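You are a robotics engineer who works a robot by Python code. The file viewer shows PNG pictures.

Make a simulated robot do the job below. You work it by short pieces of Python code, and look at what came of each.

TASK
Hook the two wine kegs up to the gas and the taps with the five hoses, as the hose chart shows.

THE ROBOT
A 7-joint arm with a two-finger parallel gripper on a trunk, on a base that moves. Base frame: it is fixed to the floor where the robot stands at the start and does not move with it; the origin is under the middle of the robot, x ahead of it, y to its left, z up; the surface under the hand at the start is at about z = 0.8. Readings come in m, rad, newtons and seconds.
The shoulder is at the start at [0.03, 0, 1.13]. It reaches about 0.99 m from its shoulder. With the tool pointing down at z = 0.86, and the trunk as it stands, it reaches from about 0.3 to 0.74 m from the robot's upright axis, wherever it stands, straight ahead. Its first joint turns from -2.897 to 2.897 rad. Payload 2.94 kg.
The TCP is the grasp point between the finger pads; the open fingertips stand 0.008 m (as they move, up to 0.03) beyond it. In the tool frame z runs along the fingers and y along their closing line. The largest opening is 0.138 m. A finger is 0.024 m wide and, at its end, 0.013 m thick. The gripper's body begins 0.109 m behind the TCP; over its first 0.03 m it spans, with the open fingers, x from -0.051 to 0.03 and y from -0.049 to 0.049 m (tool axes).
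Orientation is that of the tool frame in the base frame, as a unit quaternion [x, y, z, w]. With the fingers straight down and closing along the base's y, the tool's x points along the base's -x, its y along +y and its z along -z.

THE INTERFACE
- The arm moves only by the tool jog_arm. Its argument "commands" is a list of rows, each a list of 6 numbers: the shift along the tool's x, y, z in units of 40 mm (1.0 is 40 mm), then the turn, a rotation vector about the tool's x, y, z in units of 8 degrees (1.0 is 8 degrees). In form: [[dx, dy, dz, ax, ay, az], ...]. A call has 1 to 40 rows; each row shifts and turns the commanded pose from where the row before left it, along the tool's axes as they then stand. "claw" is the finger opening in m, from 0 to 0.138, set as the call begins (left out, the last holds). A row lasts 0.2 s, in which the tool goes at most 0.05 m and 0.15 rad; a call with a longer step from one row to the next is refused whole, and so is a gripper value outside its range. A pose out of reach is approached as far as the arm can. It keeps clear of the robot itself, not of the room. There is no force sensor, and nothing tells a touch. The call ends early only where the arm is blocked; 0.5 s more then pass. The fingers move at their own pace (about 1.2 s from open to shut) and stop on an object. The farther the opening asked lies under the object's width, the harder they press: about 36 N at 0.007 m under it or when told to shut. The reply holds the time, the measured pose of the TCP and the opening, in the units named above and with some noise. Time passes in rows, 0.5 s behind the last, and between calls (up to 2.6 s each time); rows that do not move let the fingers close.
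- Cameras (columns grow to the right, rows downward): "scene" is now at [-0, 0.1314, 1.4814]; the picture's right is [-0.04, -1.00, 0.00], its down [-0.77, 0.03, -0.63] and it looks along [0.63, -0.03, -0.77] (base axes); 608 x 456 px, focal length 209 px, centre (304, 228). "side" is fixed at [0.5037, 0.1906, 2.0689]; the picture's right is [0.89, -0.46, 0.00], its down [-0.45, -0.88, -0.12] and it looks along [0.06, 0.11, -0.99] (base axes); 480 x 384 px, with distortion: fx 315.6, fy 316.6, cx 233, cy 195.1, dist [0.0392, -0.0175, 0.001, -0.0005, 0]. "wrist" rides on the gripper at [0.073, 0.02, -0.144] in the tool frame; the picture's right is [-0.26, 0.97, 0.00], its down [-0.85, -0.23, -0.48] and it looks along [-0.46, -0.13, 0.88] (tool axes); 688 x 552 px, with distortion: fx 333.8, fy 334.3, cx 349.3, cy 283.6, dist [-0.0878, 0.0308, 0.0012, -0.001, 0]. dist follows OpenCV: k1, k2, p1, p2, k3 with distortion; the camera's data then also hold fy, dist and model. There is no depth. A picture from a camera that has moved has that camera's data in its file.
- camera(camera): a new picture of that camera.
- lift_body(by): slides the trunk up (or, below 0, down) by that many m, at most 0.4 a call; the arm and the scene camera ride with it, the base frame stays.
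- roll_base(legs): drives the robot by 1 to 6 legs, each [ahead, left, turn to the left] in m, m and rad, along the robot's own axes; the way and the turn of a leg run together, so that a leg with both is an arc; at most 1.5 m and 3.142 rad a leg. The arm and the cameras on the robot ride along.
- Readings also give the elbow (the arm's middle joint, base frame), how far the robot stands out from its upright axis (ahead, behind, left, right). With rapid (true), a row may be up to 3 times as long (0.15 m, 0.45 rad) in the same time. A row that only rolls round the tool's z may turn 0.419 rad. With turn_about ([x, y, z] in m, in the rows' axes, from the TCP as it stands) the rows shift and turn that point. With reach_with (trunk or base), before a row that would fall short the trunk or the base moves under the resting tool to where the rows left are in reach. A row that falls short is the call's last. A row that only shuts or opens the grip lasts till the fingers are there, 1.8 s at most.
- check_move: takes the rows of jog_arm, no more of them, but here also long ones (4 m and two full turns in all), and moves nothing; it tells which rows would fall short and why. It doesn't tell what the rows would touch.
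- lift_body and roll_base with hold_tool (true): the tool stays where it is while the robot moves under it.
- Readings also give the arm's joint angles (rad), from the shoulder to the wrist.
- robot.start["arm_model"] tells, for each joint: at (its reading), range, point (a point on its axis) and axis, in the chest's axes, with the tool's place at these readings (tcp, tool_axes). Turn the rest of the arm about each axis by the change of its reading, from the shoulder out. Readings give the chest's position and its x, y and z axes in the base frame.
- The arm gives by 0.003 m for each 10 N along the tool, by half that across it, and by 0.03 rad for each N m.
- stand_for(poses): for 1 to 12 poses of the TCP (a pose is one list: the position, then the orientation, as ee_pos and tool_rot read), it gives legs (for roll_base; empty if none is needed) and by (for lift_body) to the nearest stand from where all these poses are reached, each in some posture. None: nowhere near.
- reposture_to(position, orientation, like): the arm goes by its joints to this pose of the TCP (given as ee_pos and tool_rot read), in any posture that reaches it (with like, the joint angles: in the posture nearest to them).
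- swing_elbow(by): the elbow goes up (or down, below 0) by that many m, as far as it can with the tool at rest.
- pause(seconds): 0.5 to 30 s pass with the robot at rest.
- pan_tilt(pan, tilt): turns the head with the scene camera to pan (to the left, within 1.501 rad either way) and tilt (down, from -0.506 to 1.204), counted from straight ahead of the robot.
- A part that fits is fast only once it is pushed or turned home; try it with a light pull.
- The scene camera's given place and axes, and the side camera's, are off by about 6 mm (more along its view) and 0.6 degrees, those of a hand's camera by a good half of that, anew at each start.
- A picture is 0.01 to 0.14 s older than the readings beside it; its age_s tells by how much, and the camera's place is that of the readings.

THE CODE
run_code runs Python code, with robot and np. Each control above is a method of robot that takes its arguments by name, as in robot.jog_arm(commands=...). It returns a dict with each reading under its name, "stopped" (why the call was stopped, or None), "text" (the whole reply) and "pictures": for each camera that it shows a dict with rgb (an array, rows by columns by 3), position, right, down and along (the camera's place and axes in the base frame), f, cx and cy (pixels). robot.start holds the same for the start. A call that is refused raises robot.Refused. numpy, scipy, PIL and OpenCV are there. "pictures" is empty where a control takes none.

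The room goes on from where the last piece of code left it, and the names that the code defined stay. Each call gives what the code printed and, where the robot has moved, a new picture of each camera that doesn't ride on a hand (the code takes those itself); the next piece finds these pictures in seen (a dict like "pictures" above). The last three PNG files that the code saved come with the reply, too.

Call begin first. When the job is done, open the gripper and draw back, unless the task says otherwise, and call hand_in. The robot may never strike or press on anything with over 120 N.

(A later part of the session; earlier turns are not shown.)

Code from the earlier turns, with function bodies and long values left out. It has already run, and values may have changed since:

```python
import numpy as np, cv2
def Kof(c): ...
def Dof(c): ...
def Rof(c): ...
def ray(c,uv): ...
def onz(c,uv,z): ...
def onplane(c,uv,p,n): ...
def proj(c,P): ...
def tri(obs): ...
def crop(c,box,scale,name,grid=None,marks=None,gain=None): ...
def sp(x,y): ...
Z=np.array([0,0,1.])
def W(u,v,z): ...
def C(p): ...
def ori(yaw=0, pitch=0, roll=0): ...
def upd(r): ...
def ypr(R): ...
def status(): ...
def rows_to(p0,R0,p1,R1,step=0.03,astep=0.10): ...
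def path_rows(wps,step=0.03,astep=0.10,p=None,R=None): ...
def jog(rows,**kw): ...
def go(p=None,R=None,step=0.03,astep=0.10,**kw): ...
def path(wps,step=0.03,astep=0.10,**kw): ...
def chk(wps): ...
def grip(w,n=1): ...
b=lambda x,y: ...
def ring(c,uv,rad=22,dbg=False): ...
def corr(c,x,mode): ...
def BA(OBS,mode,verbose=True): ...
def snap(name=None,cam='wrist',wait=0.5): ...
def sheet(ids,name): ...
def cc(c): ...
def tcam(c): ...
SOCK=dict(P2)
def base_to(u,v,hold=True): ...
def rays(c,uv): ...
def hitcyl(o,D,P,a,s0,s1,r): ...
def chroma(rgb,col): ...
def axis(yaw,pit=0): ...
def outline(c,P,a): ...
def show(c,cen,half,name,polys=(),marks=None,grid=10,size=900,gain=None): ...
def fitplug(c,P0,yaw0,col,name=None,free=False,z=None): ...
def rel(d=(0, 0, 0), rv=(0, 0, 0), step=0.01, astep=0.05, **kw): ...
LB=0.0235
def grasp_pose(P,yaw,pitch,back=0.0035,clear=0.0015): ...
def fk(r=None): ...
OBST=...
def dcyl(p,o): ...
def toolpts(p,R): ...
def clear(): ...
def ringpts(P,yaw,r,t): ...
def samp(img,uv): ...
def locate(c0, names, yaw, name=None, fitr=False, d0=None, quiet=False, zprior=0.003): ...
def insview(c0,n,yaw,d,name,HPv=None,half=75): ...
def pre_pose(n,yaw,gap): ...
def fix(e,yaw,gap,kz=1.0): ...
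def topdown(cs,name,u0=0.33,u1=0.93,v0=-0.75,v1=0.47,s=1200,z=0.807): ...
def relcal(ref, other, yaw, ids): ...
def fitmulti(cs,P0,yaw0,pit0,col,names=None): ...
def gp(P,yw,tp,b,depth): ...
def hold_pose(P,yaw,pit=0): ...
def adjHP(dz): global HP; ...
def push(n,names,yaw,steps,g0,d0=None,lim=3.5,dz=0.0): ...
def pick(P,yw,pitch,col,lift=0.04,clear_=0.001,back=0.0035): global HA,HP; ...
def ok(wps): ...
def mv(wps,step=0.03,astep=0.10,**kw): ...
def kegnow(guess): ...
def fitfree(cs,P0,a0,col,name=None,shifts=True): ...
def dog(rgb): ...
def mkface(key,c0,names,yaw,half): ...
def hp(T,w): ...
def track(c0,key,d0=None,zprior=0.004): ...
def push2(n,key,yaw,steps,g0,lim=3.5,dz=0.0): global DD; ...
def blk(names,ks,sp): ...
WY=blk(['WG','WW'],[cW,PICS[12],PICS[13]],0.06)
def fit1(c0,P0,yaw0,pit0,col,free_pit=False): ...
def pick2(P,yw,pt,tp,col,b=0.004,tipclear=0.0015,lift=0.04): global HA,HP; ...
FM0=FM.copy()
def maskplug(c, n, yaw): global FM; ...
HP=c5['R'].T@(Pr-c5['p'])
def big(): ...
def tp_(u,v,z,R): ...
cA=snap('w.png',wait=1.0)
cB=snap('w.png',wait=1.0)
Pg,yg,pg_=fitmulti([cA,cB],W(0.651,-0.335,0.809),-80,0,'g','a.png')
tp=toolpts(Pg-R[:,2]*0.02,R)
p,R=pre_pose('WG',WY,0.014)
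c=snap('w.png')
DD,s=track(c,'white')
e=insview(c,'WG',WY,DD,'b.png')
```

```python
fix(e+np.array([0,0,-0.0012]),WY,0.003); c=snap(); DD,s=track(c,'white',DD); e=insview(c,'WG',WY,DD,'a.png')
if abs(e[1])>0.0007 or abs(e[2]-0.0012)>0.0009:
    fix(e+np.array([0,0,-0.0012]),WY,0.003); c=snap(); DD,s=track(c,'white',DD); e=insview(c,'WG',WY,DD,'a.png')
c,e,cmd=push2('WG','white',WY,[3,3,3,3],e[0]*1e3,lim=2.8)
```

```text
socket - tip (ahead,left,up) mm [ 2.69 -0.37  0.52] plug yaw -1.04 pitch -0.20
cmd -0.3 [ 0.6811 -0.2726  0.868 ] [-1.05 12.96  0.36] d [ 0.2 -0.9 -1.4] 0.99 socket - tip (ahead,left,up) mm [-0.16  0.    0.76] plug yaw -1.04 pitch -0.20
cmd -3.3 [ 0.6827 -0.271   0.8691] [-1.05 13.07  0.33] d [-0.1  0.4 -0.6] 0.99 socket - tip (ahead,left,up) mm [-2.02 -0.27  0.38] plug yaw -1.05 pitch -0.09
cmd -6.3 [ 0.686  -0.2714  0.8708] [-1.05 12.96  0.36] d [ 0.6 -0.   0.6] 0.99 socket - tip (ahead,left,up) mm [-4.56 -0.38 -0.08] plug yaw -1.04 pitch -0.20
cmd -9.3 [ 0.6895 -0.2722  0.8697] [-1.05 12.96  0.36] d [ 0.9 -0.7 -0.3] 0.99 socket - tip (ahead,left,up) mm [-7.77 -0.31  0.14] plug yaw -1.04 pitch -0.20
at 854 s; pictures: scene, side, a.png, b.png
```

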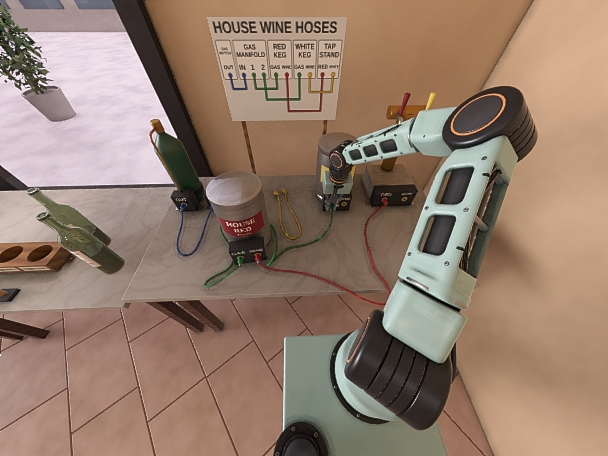

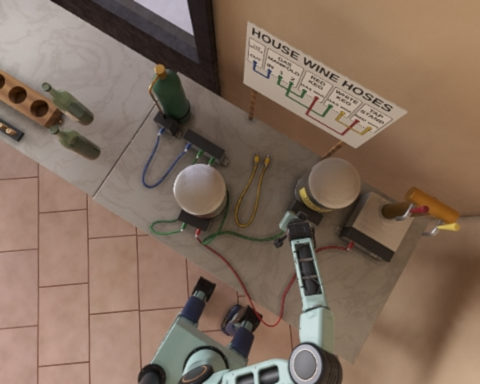

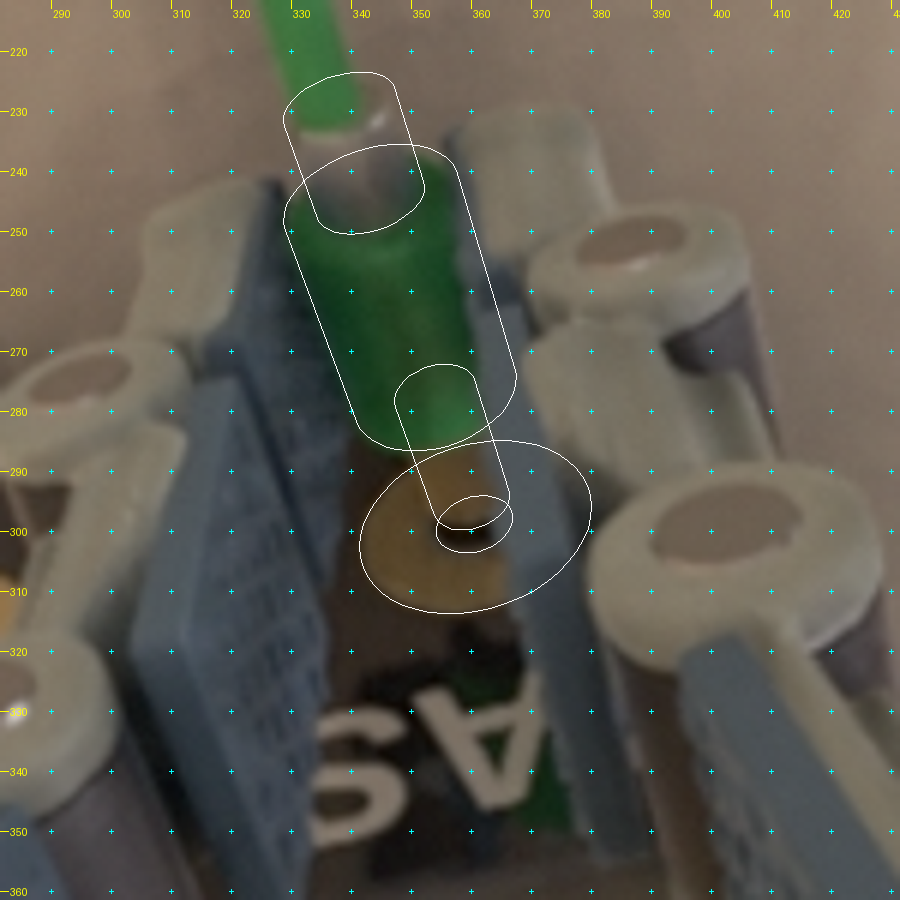

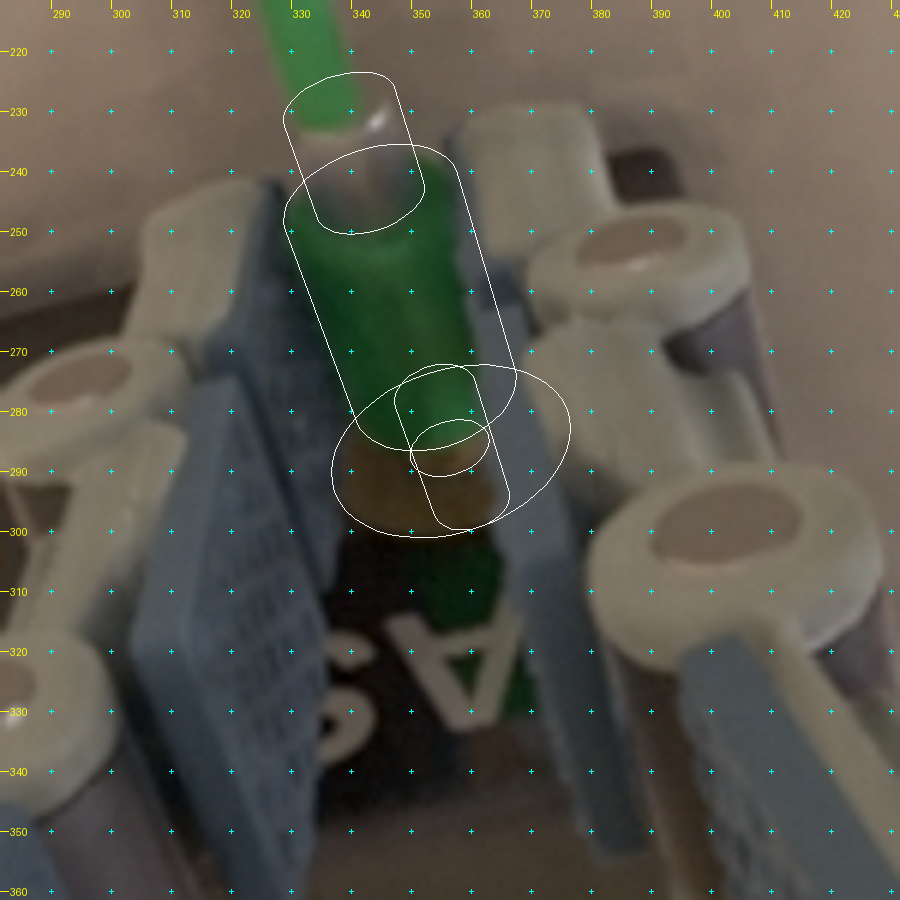

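```python
c,e,cmd=push2('WG','white',WY,[3,3,2,2,2,1.5,1.5],cmd,lim=7.5,dz=-0.1)
```

```text
cmd -12.3 [ 0.6905 -0.2701  0.8704] [-1.17 12.83  0.29] d [0.5 1.4 0.4] 0.99 socket - tip (ahead,left,up) mm [-9.07 -0.28  0.23] plug yaw -1.16 pitch -0.33
cmd -15.3 [ 0.6901 -0.2718  0.8691] [-1.06 12.68  0.2 ] d [-1.5 -0.2 -0.3] 0.99 socket - tip (ahead,left,up) mm [-10.72  -0.13   0.88] plug yaw -1.06 pitch -0.48
cmd -17.3 [ 0.6924 -0.2714  0.8679] [-1.21 12.53  0.13] d [-0.6  0.3 -0.9] 0.99 socket - tip (ahead,left,up) mm [-12.    -0.01   1.64] plug yaw -1.21 pitch -0.63
cmd -19.3 [ 0.6976 -0.2718  0.8672] [-1.19 12.66  0.1 ] d [ 0.8  0.1 -1.2] 0.99 socket - tip (ahead,left,up) mm [-15.88   0.14   1.89] plug yaw -1.19 pitch -0.50
cmd -21.3 [ 0.6981 -0.2718  0.8672] [-1.19 12.66  0.1 ] d [ 0.8  0.  -1.3] 0.99 socket - tip (ahead,left,up) mm [-16.31   0.13   1.88] plug yaw -1.19 pitch -0.50
cmd -22.8 [ 0.6981 -0.2718  0.8672] [-1.07 12.54  0.12] d [ 0.8  0.1 -1.3] 0.99 socket - tip (ahead,left,up) mm [-16.27   0.12   1.94] plug yaw -1.07 pitch -0.62
cmd -24.3 [ 0.6965 -0.2717  0.869 ] [-0.95 12.1   0.23] d [-0.8  0.3  0.4] 0.99 socket - tip (ahead,left,up) mm [-16.19   0.05   2.1 ] plug yaw -0.95 pitch -1.06
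at 862 s; pictures: scene, side, b.png
```

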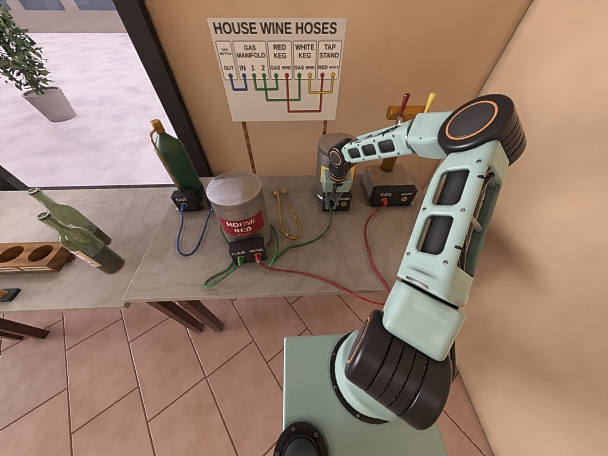

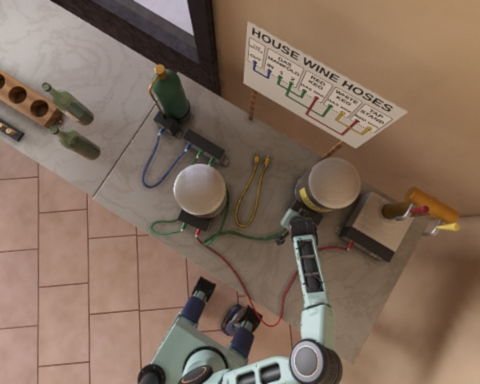

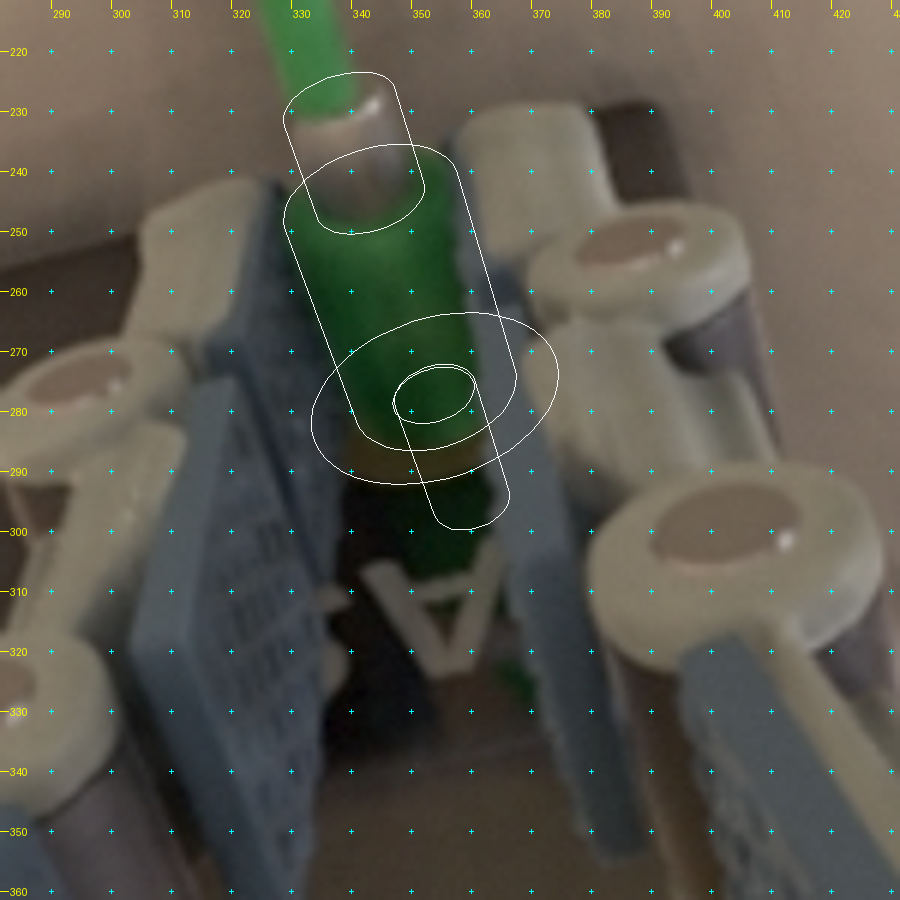

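```python
c,e,cmd=push2('WG','white',WY,[-8,-3.5],cmd,lim=20,dz=-0.1)
if e[0]<-0.0140:
    rel(axis(WY)*0.0035); grip(0.030,2); rel(Z*0.055-axis(WY)*0.008); c=snap('w.png'); status()
    show(c,proj(cc(c),SOCK['WG']-axis(WY)*0.012),60,'a.png',outline(cc(c),SOCK['WG']+DD-axis(WY)*LB/2,axis(WY)),gain=0.8)
```

```text
cmd -16.3 [ 0.6963 -0.2717  0.8687] [-1.06 12.93  0.25] d [-0.7  0.2  0.3] 0.99 socket - tip (ahead,left,up) mm [-16.21  -0.04   1.81] plug yaw -1.06 pitch -0.23
cmd -12.8 [ 0.696  -0.2716  0.8685] [-1.05 13.18  0.29] d [-0.9  0.3  0.4] 0.99 socket - tip (ahead,left,up) mm [-16.15   0.04   1.88] plug yaw -1.05 pitch 0.02
t 867.9 uvz [ 0.6878 -0.2721  0.9227] ypr [-1.17 12.94  0.26] w 0.0298 q [0.686, 0.867, 0.96, 1.698, -0.974, 0.841, 0.663] elb [ 0.349 -0.414  1.347] base [0.2007, -0.1712, 0.545] trunk [-0.35, 0.103]
at 868 s; pictures: scene, side, b.png, w.png, a.png
```

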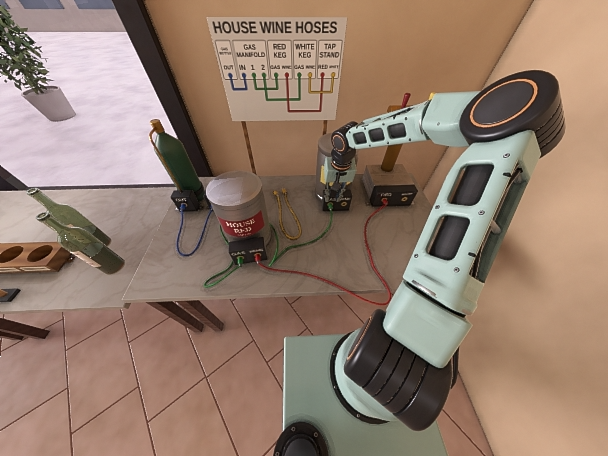

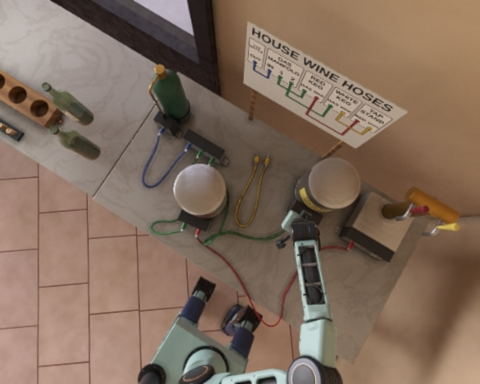

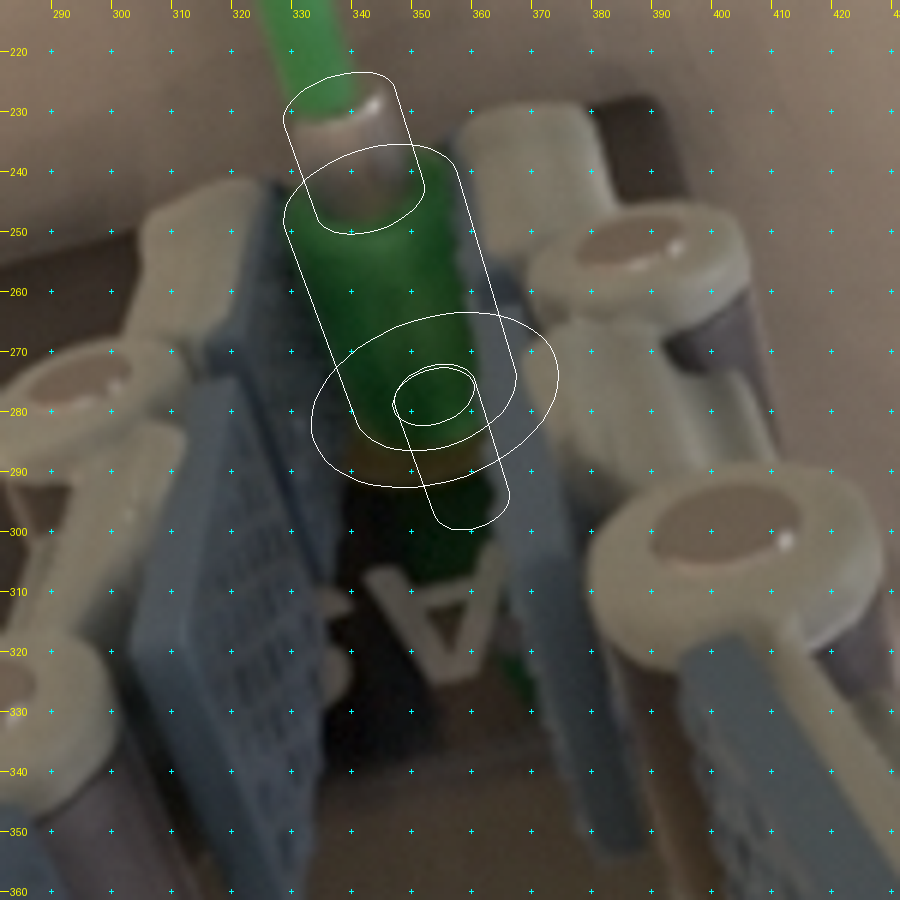

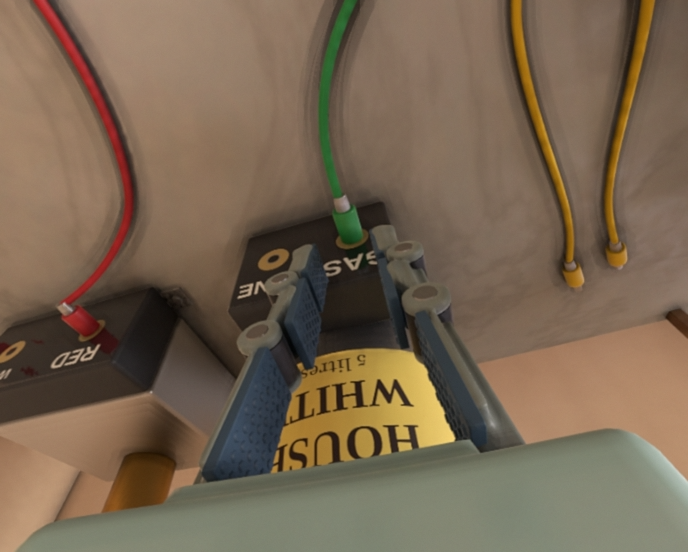

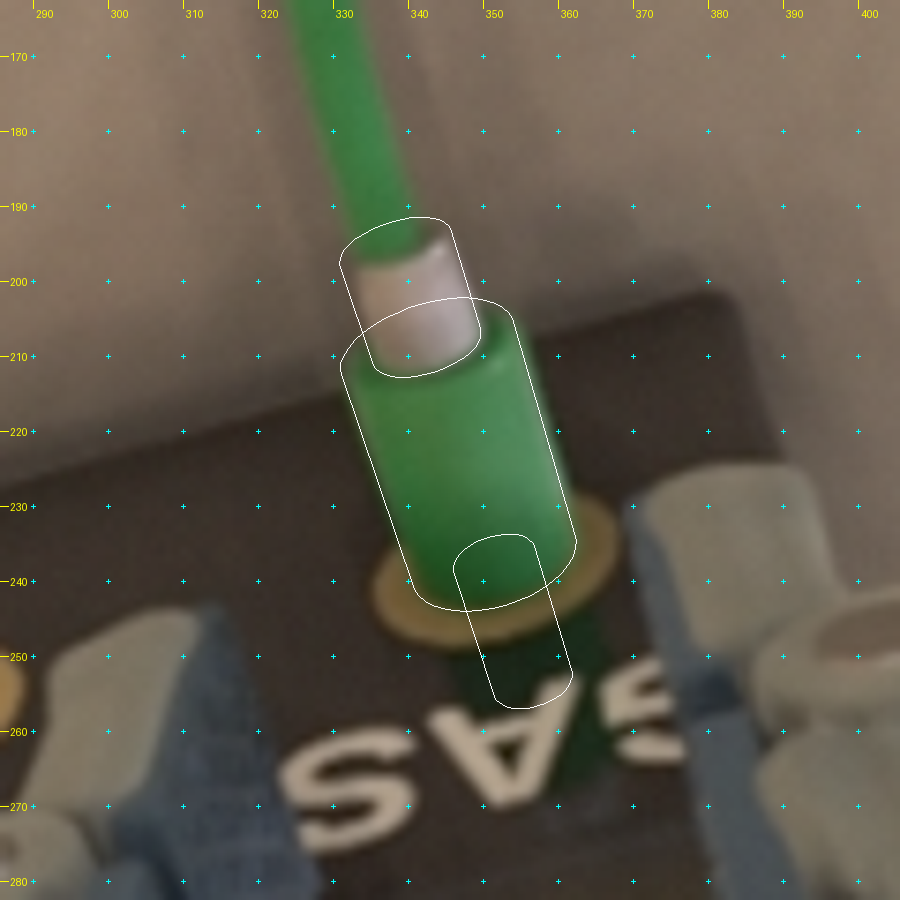

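```python
mv([(W(0.64,-0.26,0.97),ori(0,13))],claw=0.05)
base_to(0.10,-0.15)
mv([(W(0.72,-0.12,0.97),ori(10,15)),(W(0.835,-0.075,0.885),ori(20,15))]); cA=snap('w.png')
topdown([cA],'a.png',0.70,0.95,-0.20,0.10,s=3000,z=0.809)
```

```text
t 868.9 uvz [ 0.6412 -0.2597  0.9692] ypr [ 0.04 13.58  0.3 ] w 0.0493 q [0.803, 0.712, 1.075, 1.862, -0.902, 0.834, 0.668] elb [ 0.302 -0.411  1.394] base [0.2007, -0.1712, 0.545] trunk [-0.35, 0.103]
t 871.7 uvz [ 0.6425 -0.2572  0.9702] ypr [ 0.03 13.44  0.22] w 0.0493 q [1.052, 0.719, 1.107, 1.883, -0.864, 0.817, 0.431] elb [ 0.28  -0.346  1.392] base [0.1596, -0.0696, 0.539] trunk [-0.351, 0.102]
base uv [ 0.0987 -0.1434  0.    ] [0.565, 0.283, 0.283, 0.283]
t 874.4 uvz [ 0.8331 -0.0744  0.8854] ypr [20.02 14.54  0.21] w 0.0493 q [0.351, 1.21, 0.967, 1.101, -0.995, 1.0, 0.192] elb [ 0.461 -0.242  1.242] base [0.1596, -0.0695, 0.539] trunk [-0.351, 0.102]
  clear whitekeg forearm 0.093 wrist 0.077 hand 0.077
at 875 s; pictures: scene, side, w.png, a.png
```

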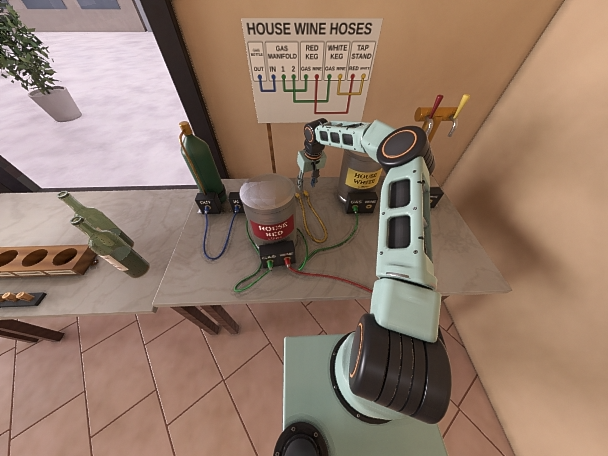

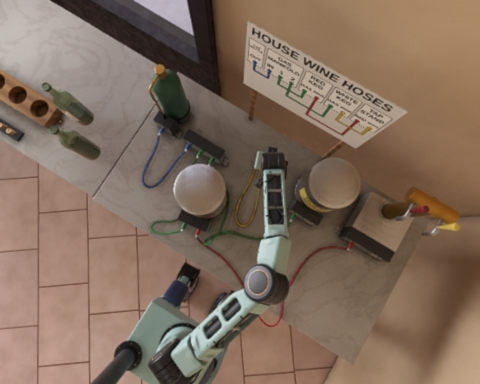

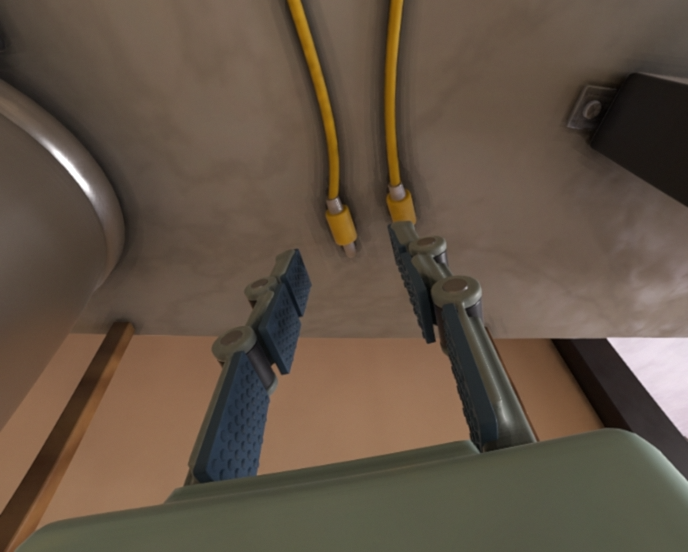

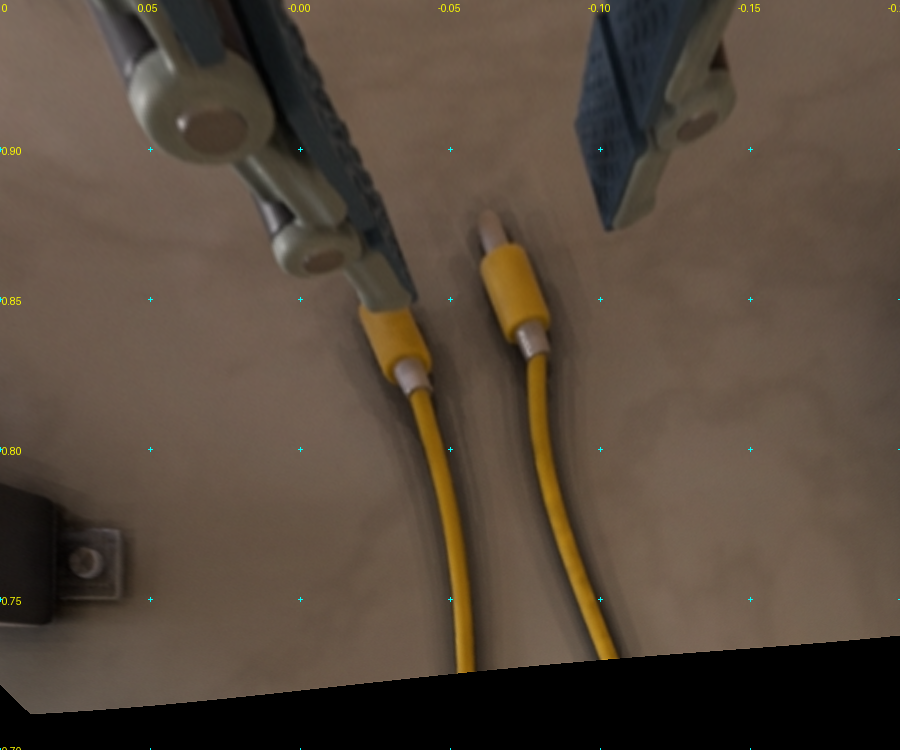

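```python
mv([(W(0.825,-0.055,0.885),ori(-45,20))],claw=0.07); cB=snap('w.png')
PA,yA,pA=fitmulti([cA,cB],W(0.852,-0.072,0.809),20,0,'y','a.png')
print(fit1(cB,np.r_[PA[:2],0.809],yA,0,'y',free_pit=True))
```

```text
t 877.8 uvz [ 0.8245 -0.0561  0.8837] ypr [-44.7   19.91   0.15] w 0.0696 q [0.042, 1.126, 0.63, 1.052, -1.011, 1.08, 1.499] elb [ 0.468 -0.143  1.261] base [0.1596, -0.0695, 0.539] trunk [-0.351, 0.102]
  clear redkeg forearm 0.048 wrist 0.052 hand 0.032
plug [ 0.8503 -0.0722  0.8098] yaw 20.8 pit 1.4 loss 36.6
plug [ 0.8507 -0.0726  0.809 ] yaw 22.8 pit 2.2 loss 20.1 in tool [-0.0025  0.0065  0.0809]
(array([0.7606, 0.3879, 0.809 ]), np.float64(22.76748371322544), np.float64(2.190096954206051))
at 878 s; pictures: scene, side, w.png, a.png
```

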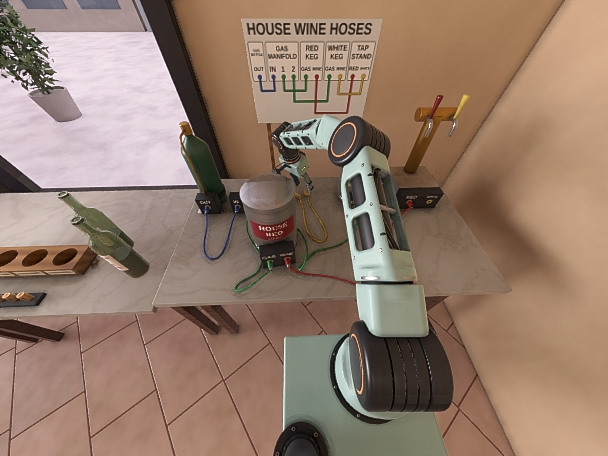

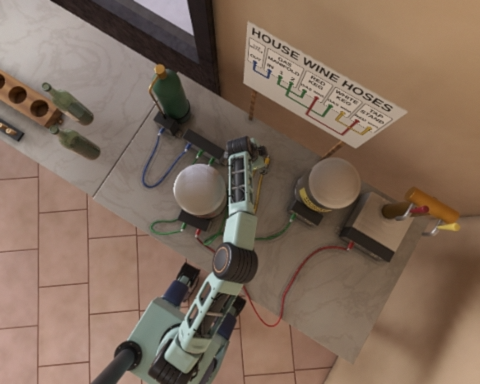

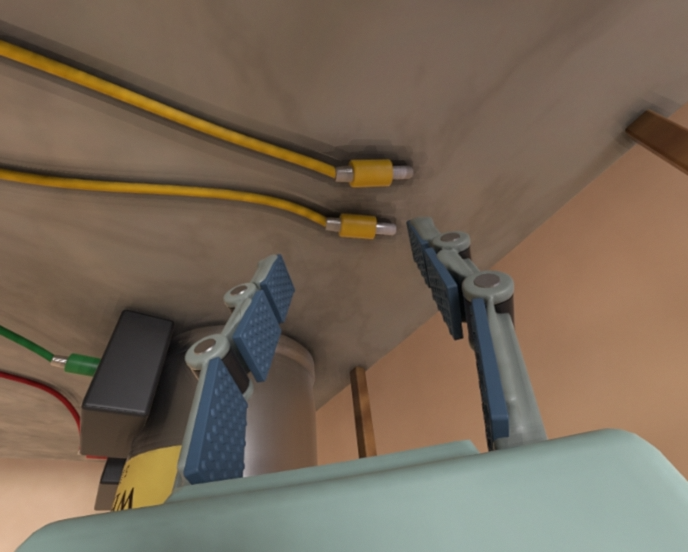

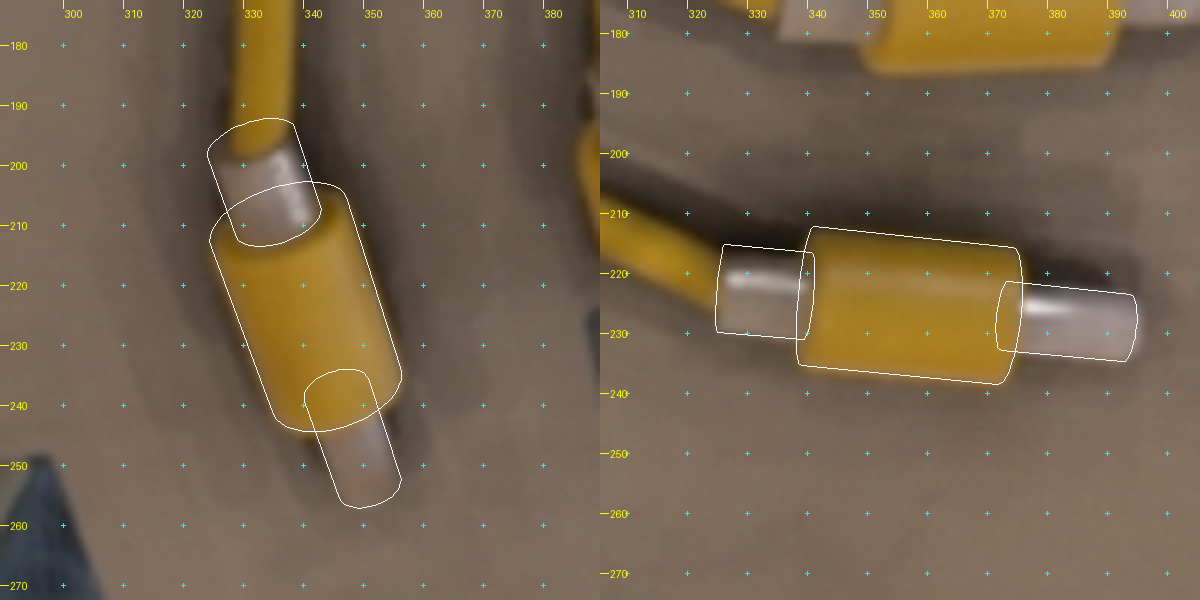

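```python
mv([(W(0.835,-0.075,0.885),ori(10,14))],claw=0.028)
ch=pick2(W(0.8503,-0.0722,0.809),20.8,0,13,'y',b=0.0045,tipclear=0.001); print(HP)
```

```text
t 880.7 uvz [ 0.8367 -0.0738  0.8855] ypr [ 9.91 14.04  0.05] w 0.0278 q [0.309, 1.201, 0.927, 1.077, -1.002, 1.016, 0.384] elb [ 0.464 -0.229  1.242] base [0.1596, -0.0695, 0.539] trunk [-0.351, 0.102]
  clear redkeg forearm 0.102 wrist 0.104 hand 0.064
t 881.4 uvz [ 0.8404 -0.0749  0.8602] ypr [21.03 12.58  0.02] w 0.0278 q [0.304, 1.278, 0.953, 0.997, -0.993, 1.04, 0.133] elb [ 0.472 -0.228  1.218] base [0.1596, -0.0695, 0.539] trunk [-0.351, 0.102]
  clear whitekeg forearm 0.081 wrist 0.076 hand 0.073
plug [ 0.8513 -0.0731  0.809 ] yaw 19.8 pit 0.0 loss 27.9 in tool [ 0.0007 -0.0017  0.0528]
t 883.7 uvz [ 0.8401 -0.0771  0.8332] ypr [19.79 13.3   0.06] w 0.0278 q [0.305, 1.309, 0.923, 1.011, -1.005, 0.977, 0.161] elb [ 0.475 -0.23   1.204] base [0.1596, -0.0695, 0.539] trunk [-0.351, 0.102]
target z 0.831981774466113
plug [ 0.8506 -0.0725  0.809 ] yaw 20.0 pit 0.0 loss 44.4 in tool [-0.0055  0.0008  0.0262]
t 884.6 uvz [ 0.8401 -0.0771  0.8331] ypr [19.79 13.3   0.06] w 0.016 q [0.305, 1.309, 0.923, 1.011, -1.005, 0.977, 0.161] elb [ 0.475 -0.23   1.204] base [0.1596, -0.0695, 0.539] trunk [-0.351, 0.102]
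z readings [0.8332 0.8331 0.8327 0.8322] HA [-0.9732  0.      0.2301]
HP [-0.0053  0.0003  0.0257]
[-0.0053  0.0003  0.0257]
at 887 s; pictures: scene, side, a.png, b.png
```

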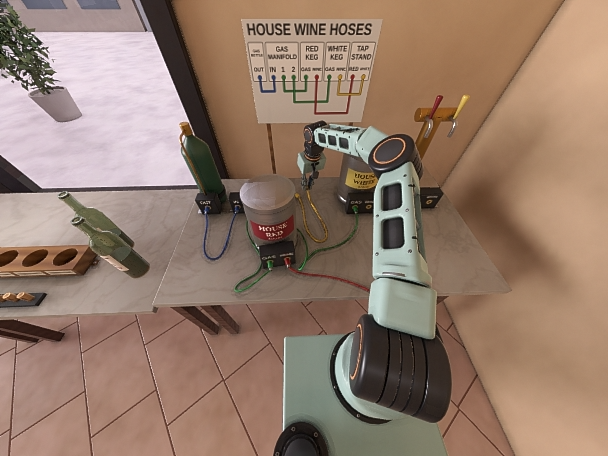

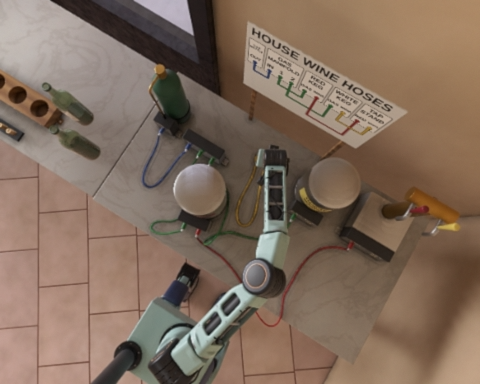

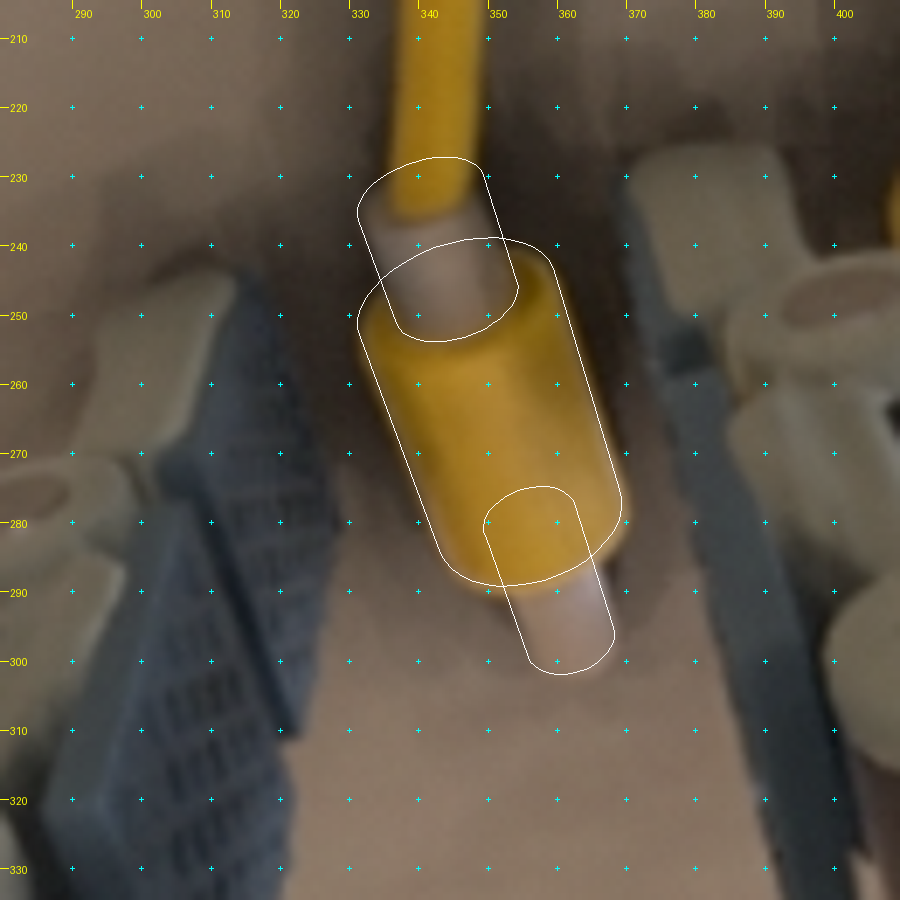

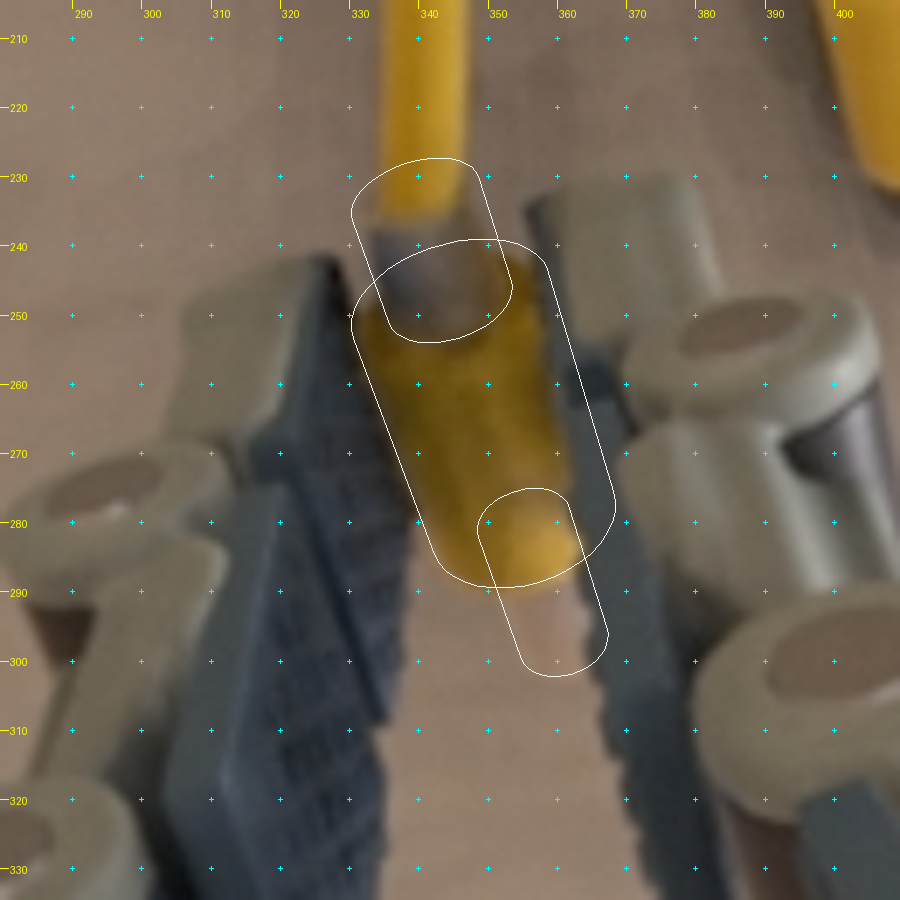

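```python
mv([(W(0.76,-0.10,0.98),ori(5,13)),(W(0.66,-0.19,1.0),ori(-10,13)),(W(0.62,-0.30,0.95),ori(-10,13))],step=0.02)
base_to(0.08,-0.20)
p,R=pre_pose('WW',WY,0.014)
mv([(p-axis(WY)*0.025+Z*0.01,R),(p,R)],step=0.012)
c=snap('w.png'); maskplug(c,'WG',WY); DD,s=track(c,'white'); print(C(DD)*1e3,s); e=insview(c,'WW',WY,DD,'b.png')
```

```text
t 891.5 uvz [ 0.6188 -0.3002  0.9511] ypr [-9.68 13.19  0.45] w 0.016 q [1.101, 0.688, 1.03, 1.934, -0.869, 0.745, 0.538] elb [ 0.266 -0.35   1.398] base [0.1596, -0.0695, 0.539] trunk [-0.351, 0.102]
t 893.6 uvz [ 0.6206 -0.2997  0.9521] ypr [-9.69 13.17  0.34] w 0.016 q [0.948, 0.679, 1.004, 1.918, -0.88, 0.757, 0.672] elb [ 0.271 -0.383  1.398] base [0.1774, -0.124, 0.549] trunk [-0.351, 0.103]
base uv [ 0.0851 -0.199   0.    ] [0.564, 0.283, 0.283, 0.283]
t 896.4 uvz [ 0.662  -0.3309  0.8694] ypr [-1.14 13.22 -0.42] w 0.016 q [0.857, 0.911, 0.864, 1.765, -1.025, 0.696, 0.515] elb [ 0.326 -0.412  1.333] base [0.1775, -0.1242, 0.549] trunk [-0.351, 0.103]
  clear whitekeg forearm 0.111 wrist 0.088 hand 0.066
[-0.0041  0.9409  0.6247] 0.982309420901461
socket - tip (ahead,left,up) mm [14.92  0.74  1.48] plug yaw -1.14 pitch -0.08
at 897 s; pictures: scene, side, w.png, b.png
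```

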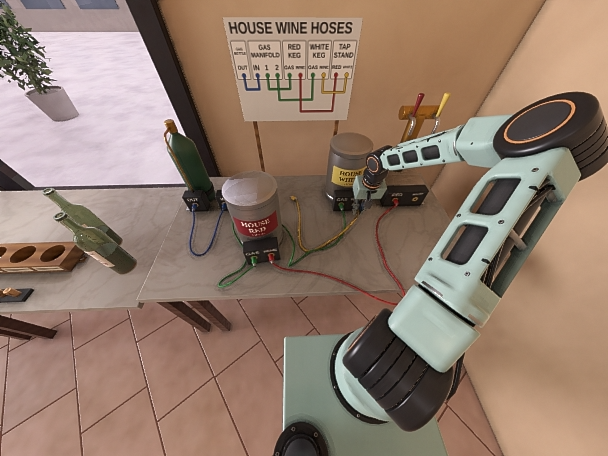

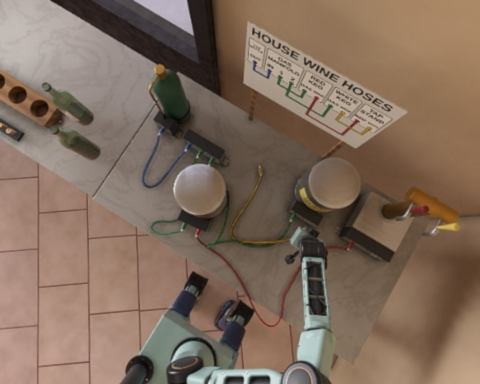

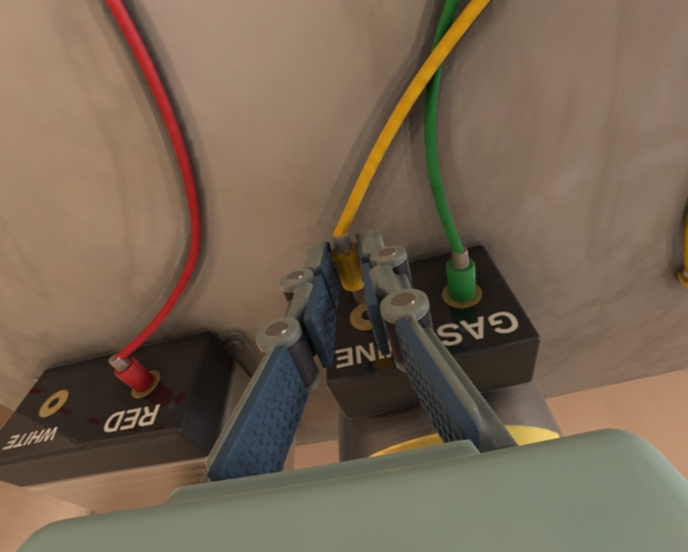

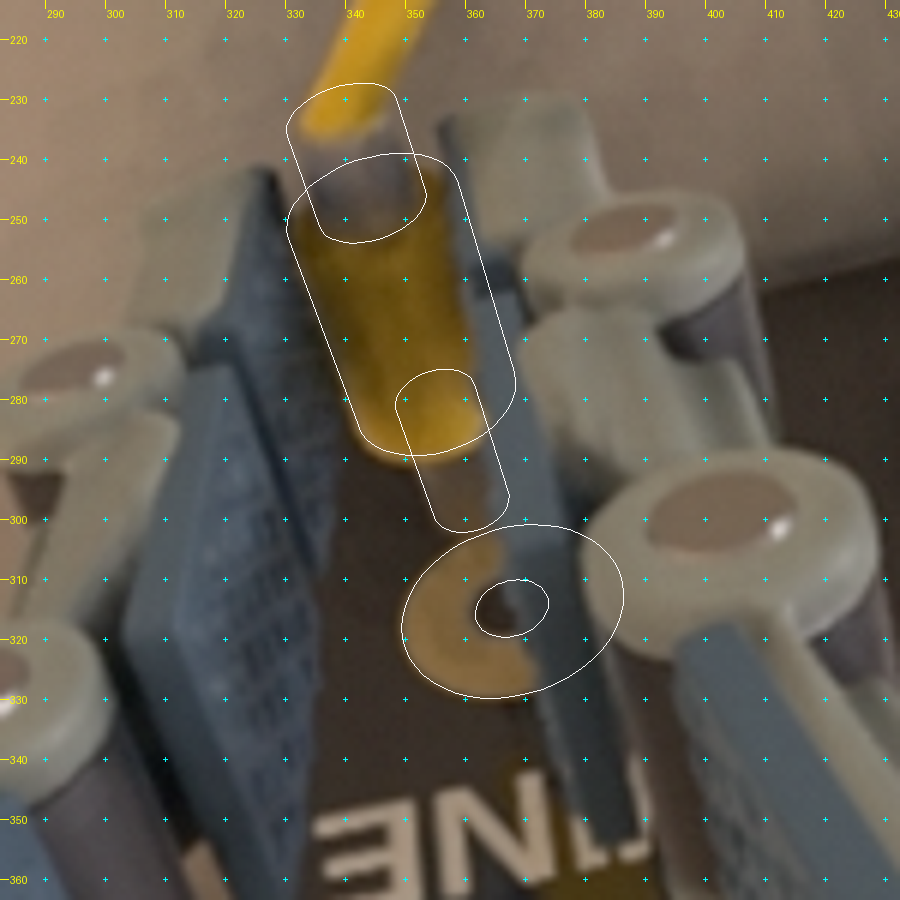

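```python
HP[1]=0.0001; e=insview(c,'WW',WY,DD,'b.png')
fix(e+np.array([0,0,-0.001]),WY,0.003); c=snap(); maskplug(c,'WG',WY); DD,s=track(c,'white',DD); e=insview(c,'WW',WY,DD,'a.png')
if abs(e[1])>0.0007 or abs(e[2]-0.001)>0.0009:
    fix(e+np.array([0,0,-0.001]),WY,0.003); c=snap(); DD,s=track(c,'white',DD); e=insview(c,'WW',WY,DD,'a.png')
c,e,cmd=push2('WW','white',WY,[3,3,3,3],e[0]*1e3,lim=2.8)
```

```text
socket - tip (ahead,left,up) mm [14.92  0.94  1.48] plug yaw -1.14 pitch -0.08
socket - tip (ahead,left,up) mm [ 2.52 -0.15  0.53] plug yaw -1.14 pitch -0.08
cmd -0.5 [ 0.6784 -0.3311  0.8697] [-1.14 13.22 -0.42] d [ 0.5 -0.1 -0.4] 0.97 socket - tip (ahead,left,up) mm [-0.93 -0.12  0.54] plug yaw -1.14 pitch -0.08
cmd -3.5 [ 0.6797 -0.3312  0.8695] [-1.13 13.   -0.36] d [ 0.2 -0.  -0.3] 0.97 socket - tip (ahead,left,up) mm [-2.47  0.07  1.02] plug yaw -1.13 pitch -0.30
cmd -6.5 [ 0.682  -0.3305  0.8695] [-1.23 12.67 -0.26] d [ 0.5  0.7 -0.5] 0.98 socket - tip (ahead,left,up) mm [-4.26  0.07  0.99] plug yaw -1.23 pitch -0.63
cmd -9.5 [ 0.6841 -0.3317  0.8697] [-1.11 12.81 -0.19] d [-0.4 -0.4 -0.1] 0.98 socket - tip (ahead,left,up) mm [-7.35 -0.    1.15] plug yaw -1.11 pitch -0.49
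at 904 s; pictures: scene, side, a.png, b.png
```

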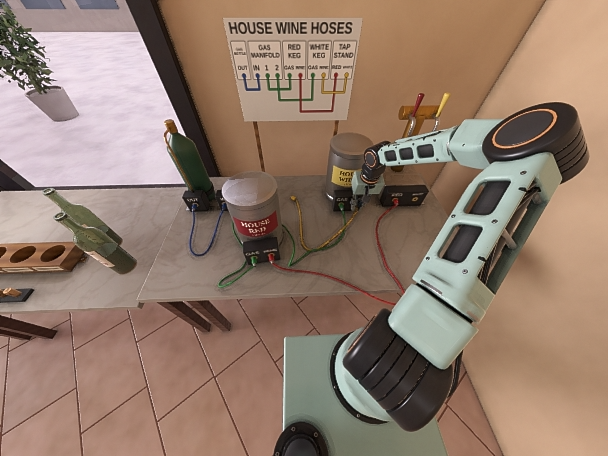

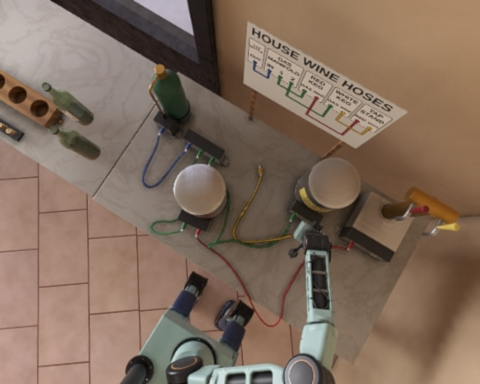

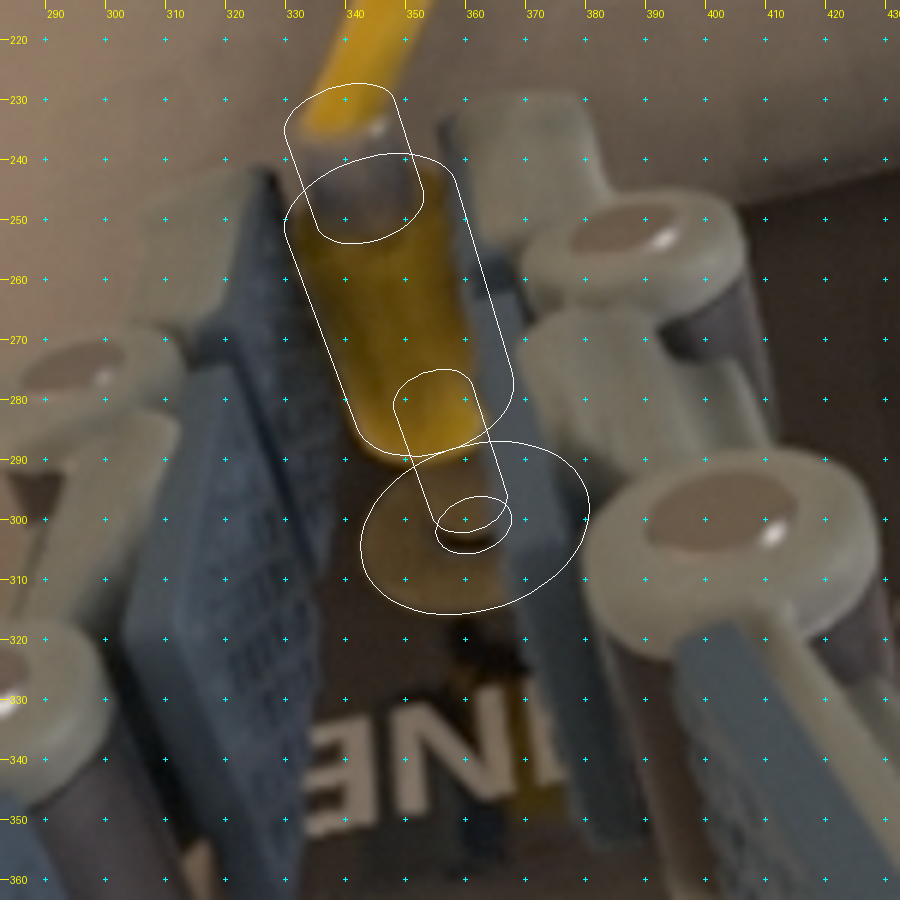

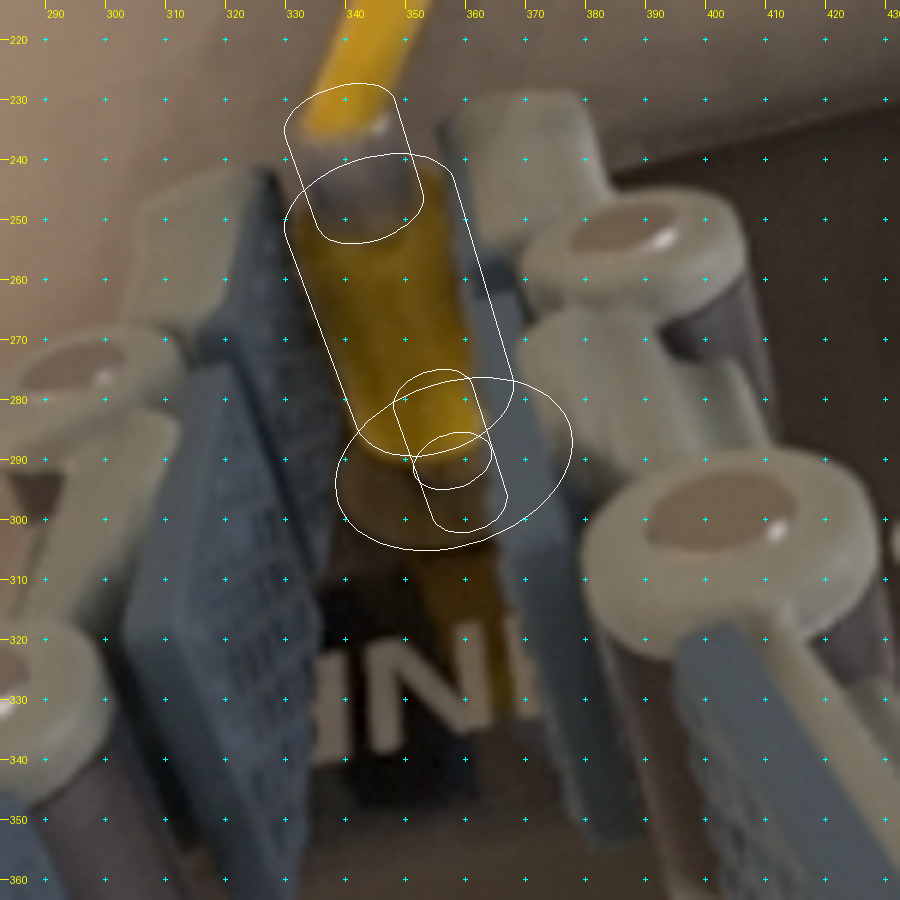

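```python
maskplug(c,'WG',WY)
c,e,cmd=push2('WW','white',WY,[3,3,2,2,2,1.5,1.5],cmd,lim=8,dz=-0.1)
```

```text
cmd -12.5 [ 0.6861 -0.3308  0.87  ] [-1.13 12.64 -0.38] d [-0.2  0.4 -0.1] 0.98 socket - tip (ahead,left,up) mm [-9.07  0.06  0.97] plug yaw -1.13 pitch -0.66
cmd -15.5 [ 0.6865 -0.3312  0.8694] [-1.24 12.64 -0.37] d [-0.7  0.1 -0.7] 0.98 socket - tip (ahead,left,up) mm [-9.91  0.1   0.92] plug yaw -1.24 pitch -0.66
cmd -17.5 [ 0.6884 -0.3313  0.87  ] [-1.15 12.41 -0.32] d [ 0.3  0.  -0.2] 0.98 socket - tip (ahead,left,up) mm [-10.74   0.07   0.99] plug yaw -1.16 pitch -0.89
cmd -19.5 [ 0.6916 -0.3322  0.8702] [-1.12 12.67 -0.27] d [-0.3 -0.8  0.1] 0.98 socket - tip (ahead,left,up) mm [-14.64   0.05   0.96] plug yaw -1.12 pitch -0.63
cmd -21.5 [ 0.6919 -0.3323  0.8703] [-1.01 12.42 -0.33] d [-0.3 -0.9  0.2] 0.98 socket - tip (ahead,left,up) mm [-14.88   0.02   1.04] plug yaw -1.02 pitch -0.89
cmd -23.0 [ 0.6919 -0.3323  0.8704] [-1.01 12.31 -0.3 ] d [-0.4 -0.9  0.3] 0.98 socket - tip (ahead,left,up) mm [-14.85   0.01   1.11] plug yaw -1.01 pitch -0.99
at 910 s; pictures: scene, side, b.png
```

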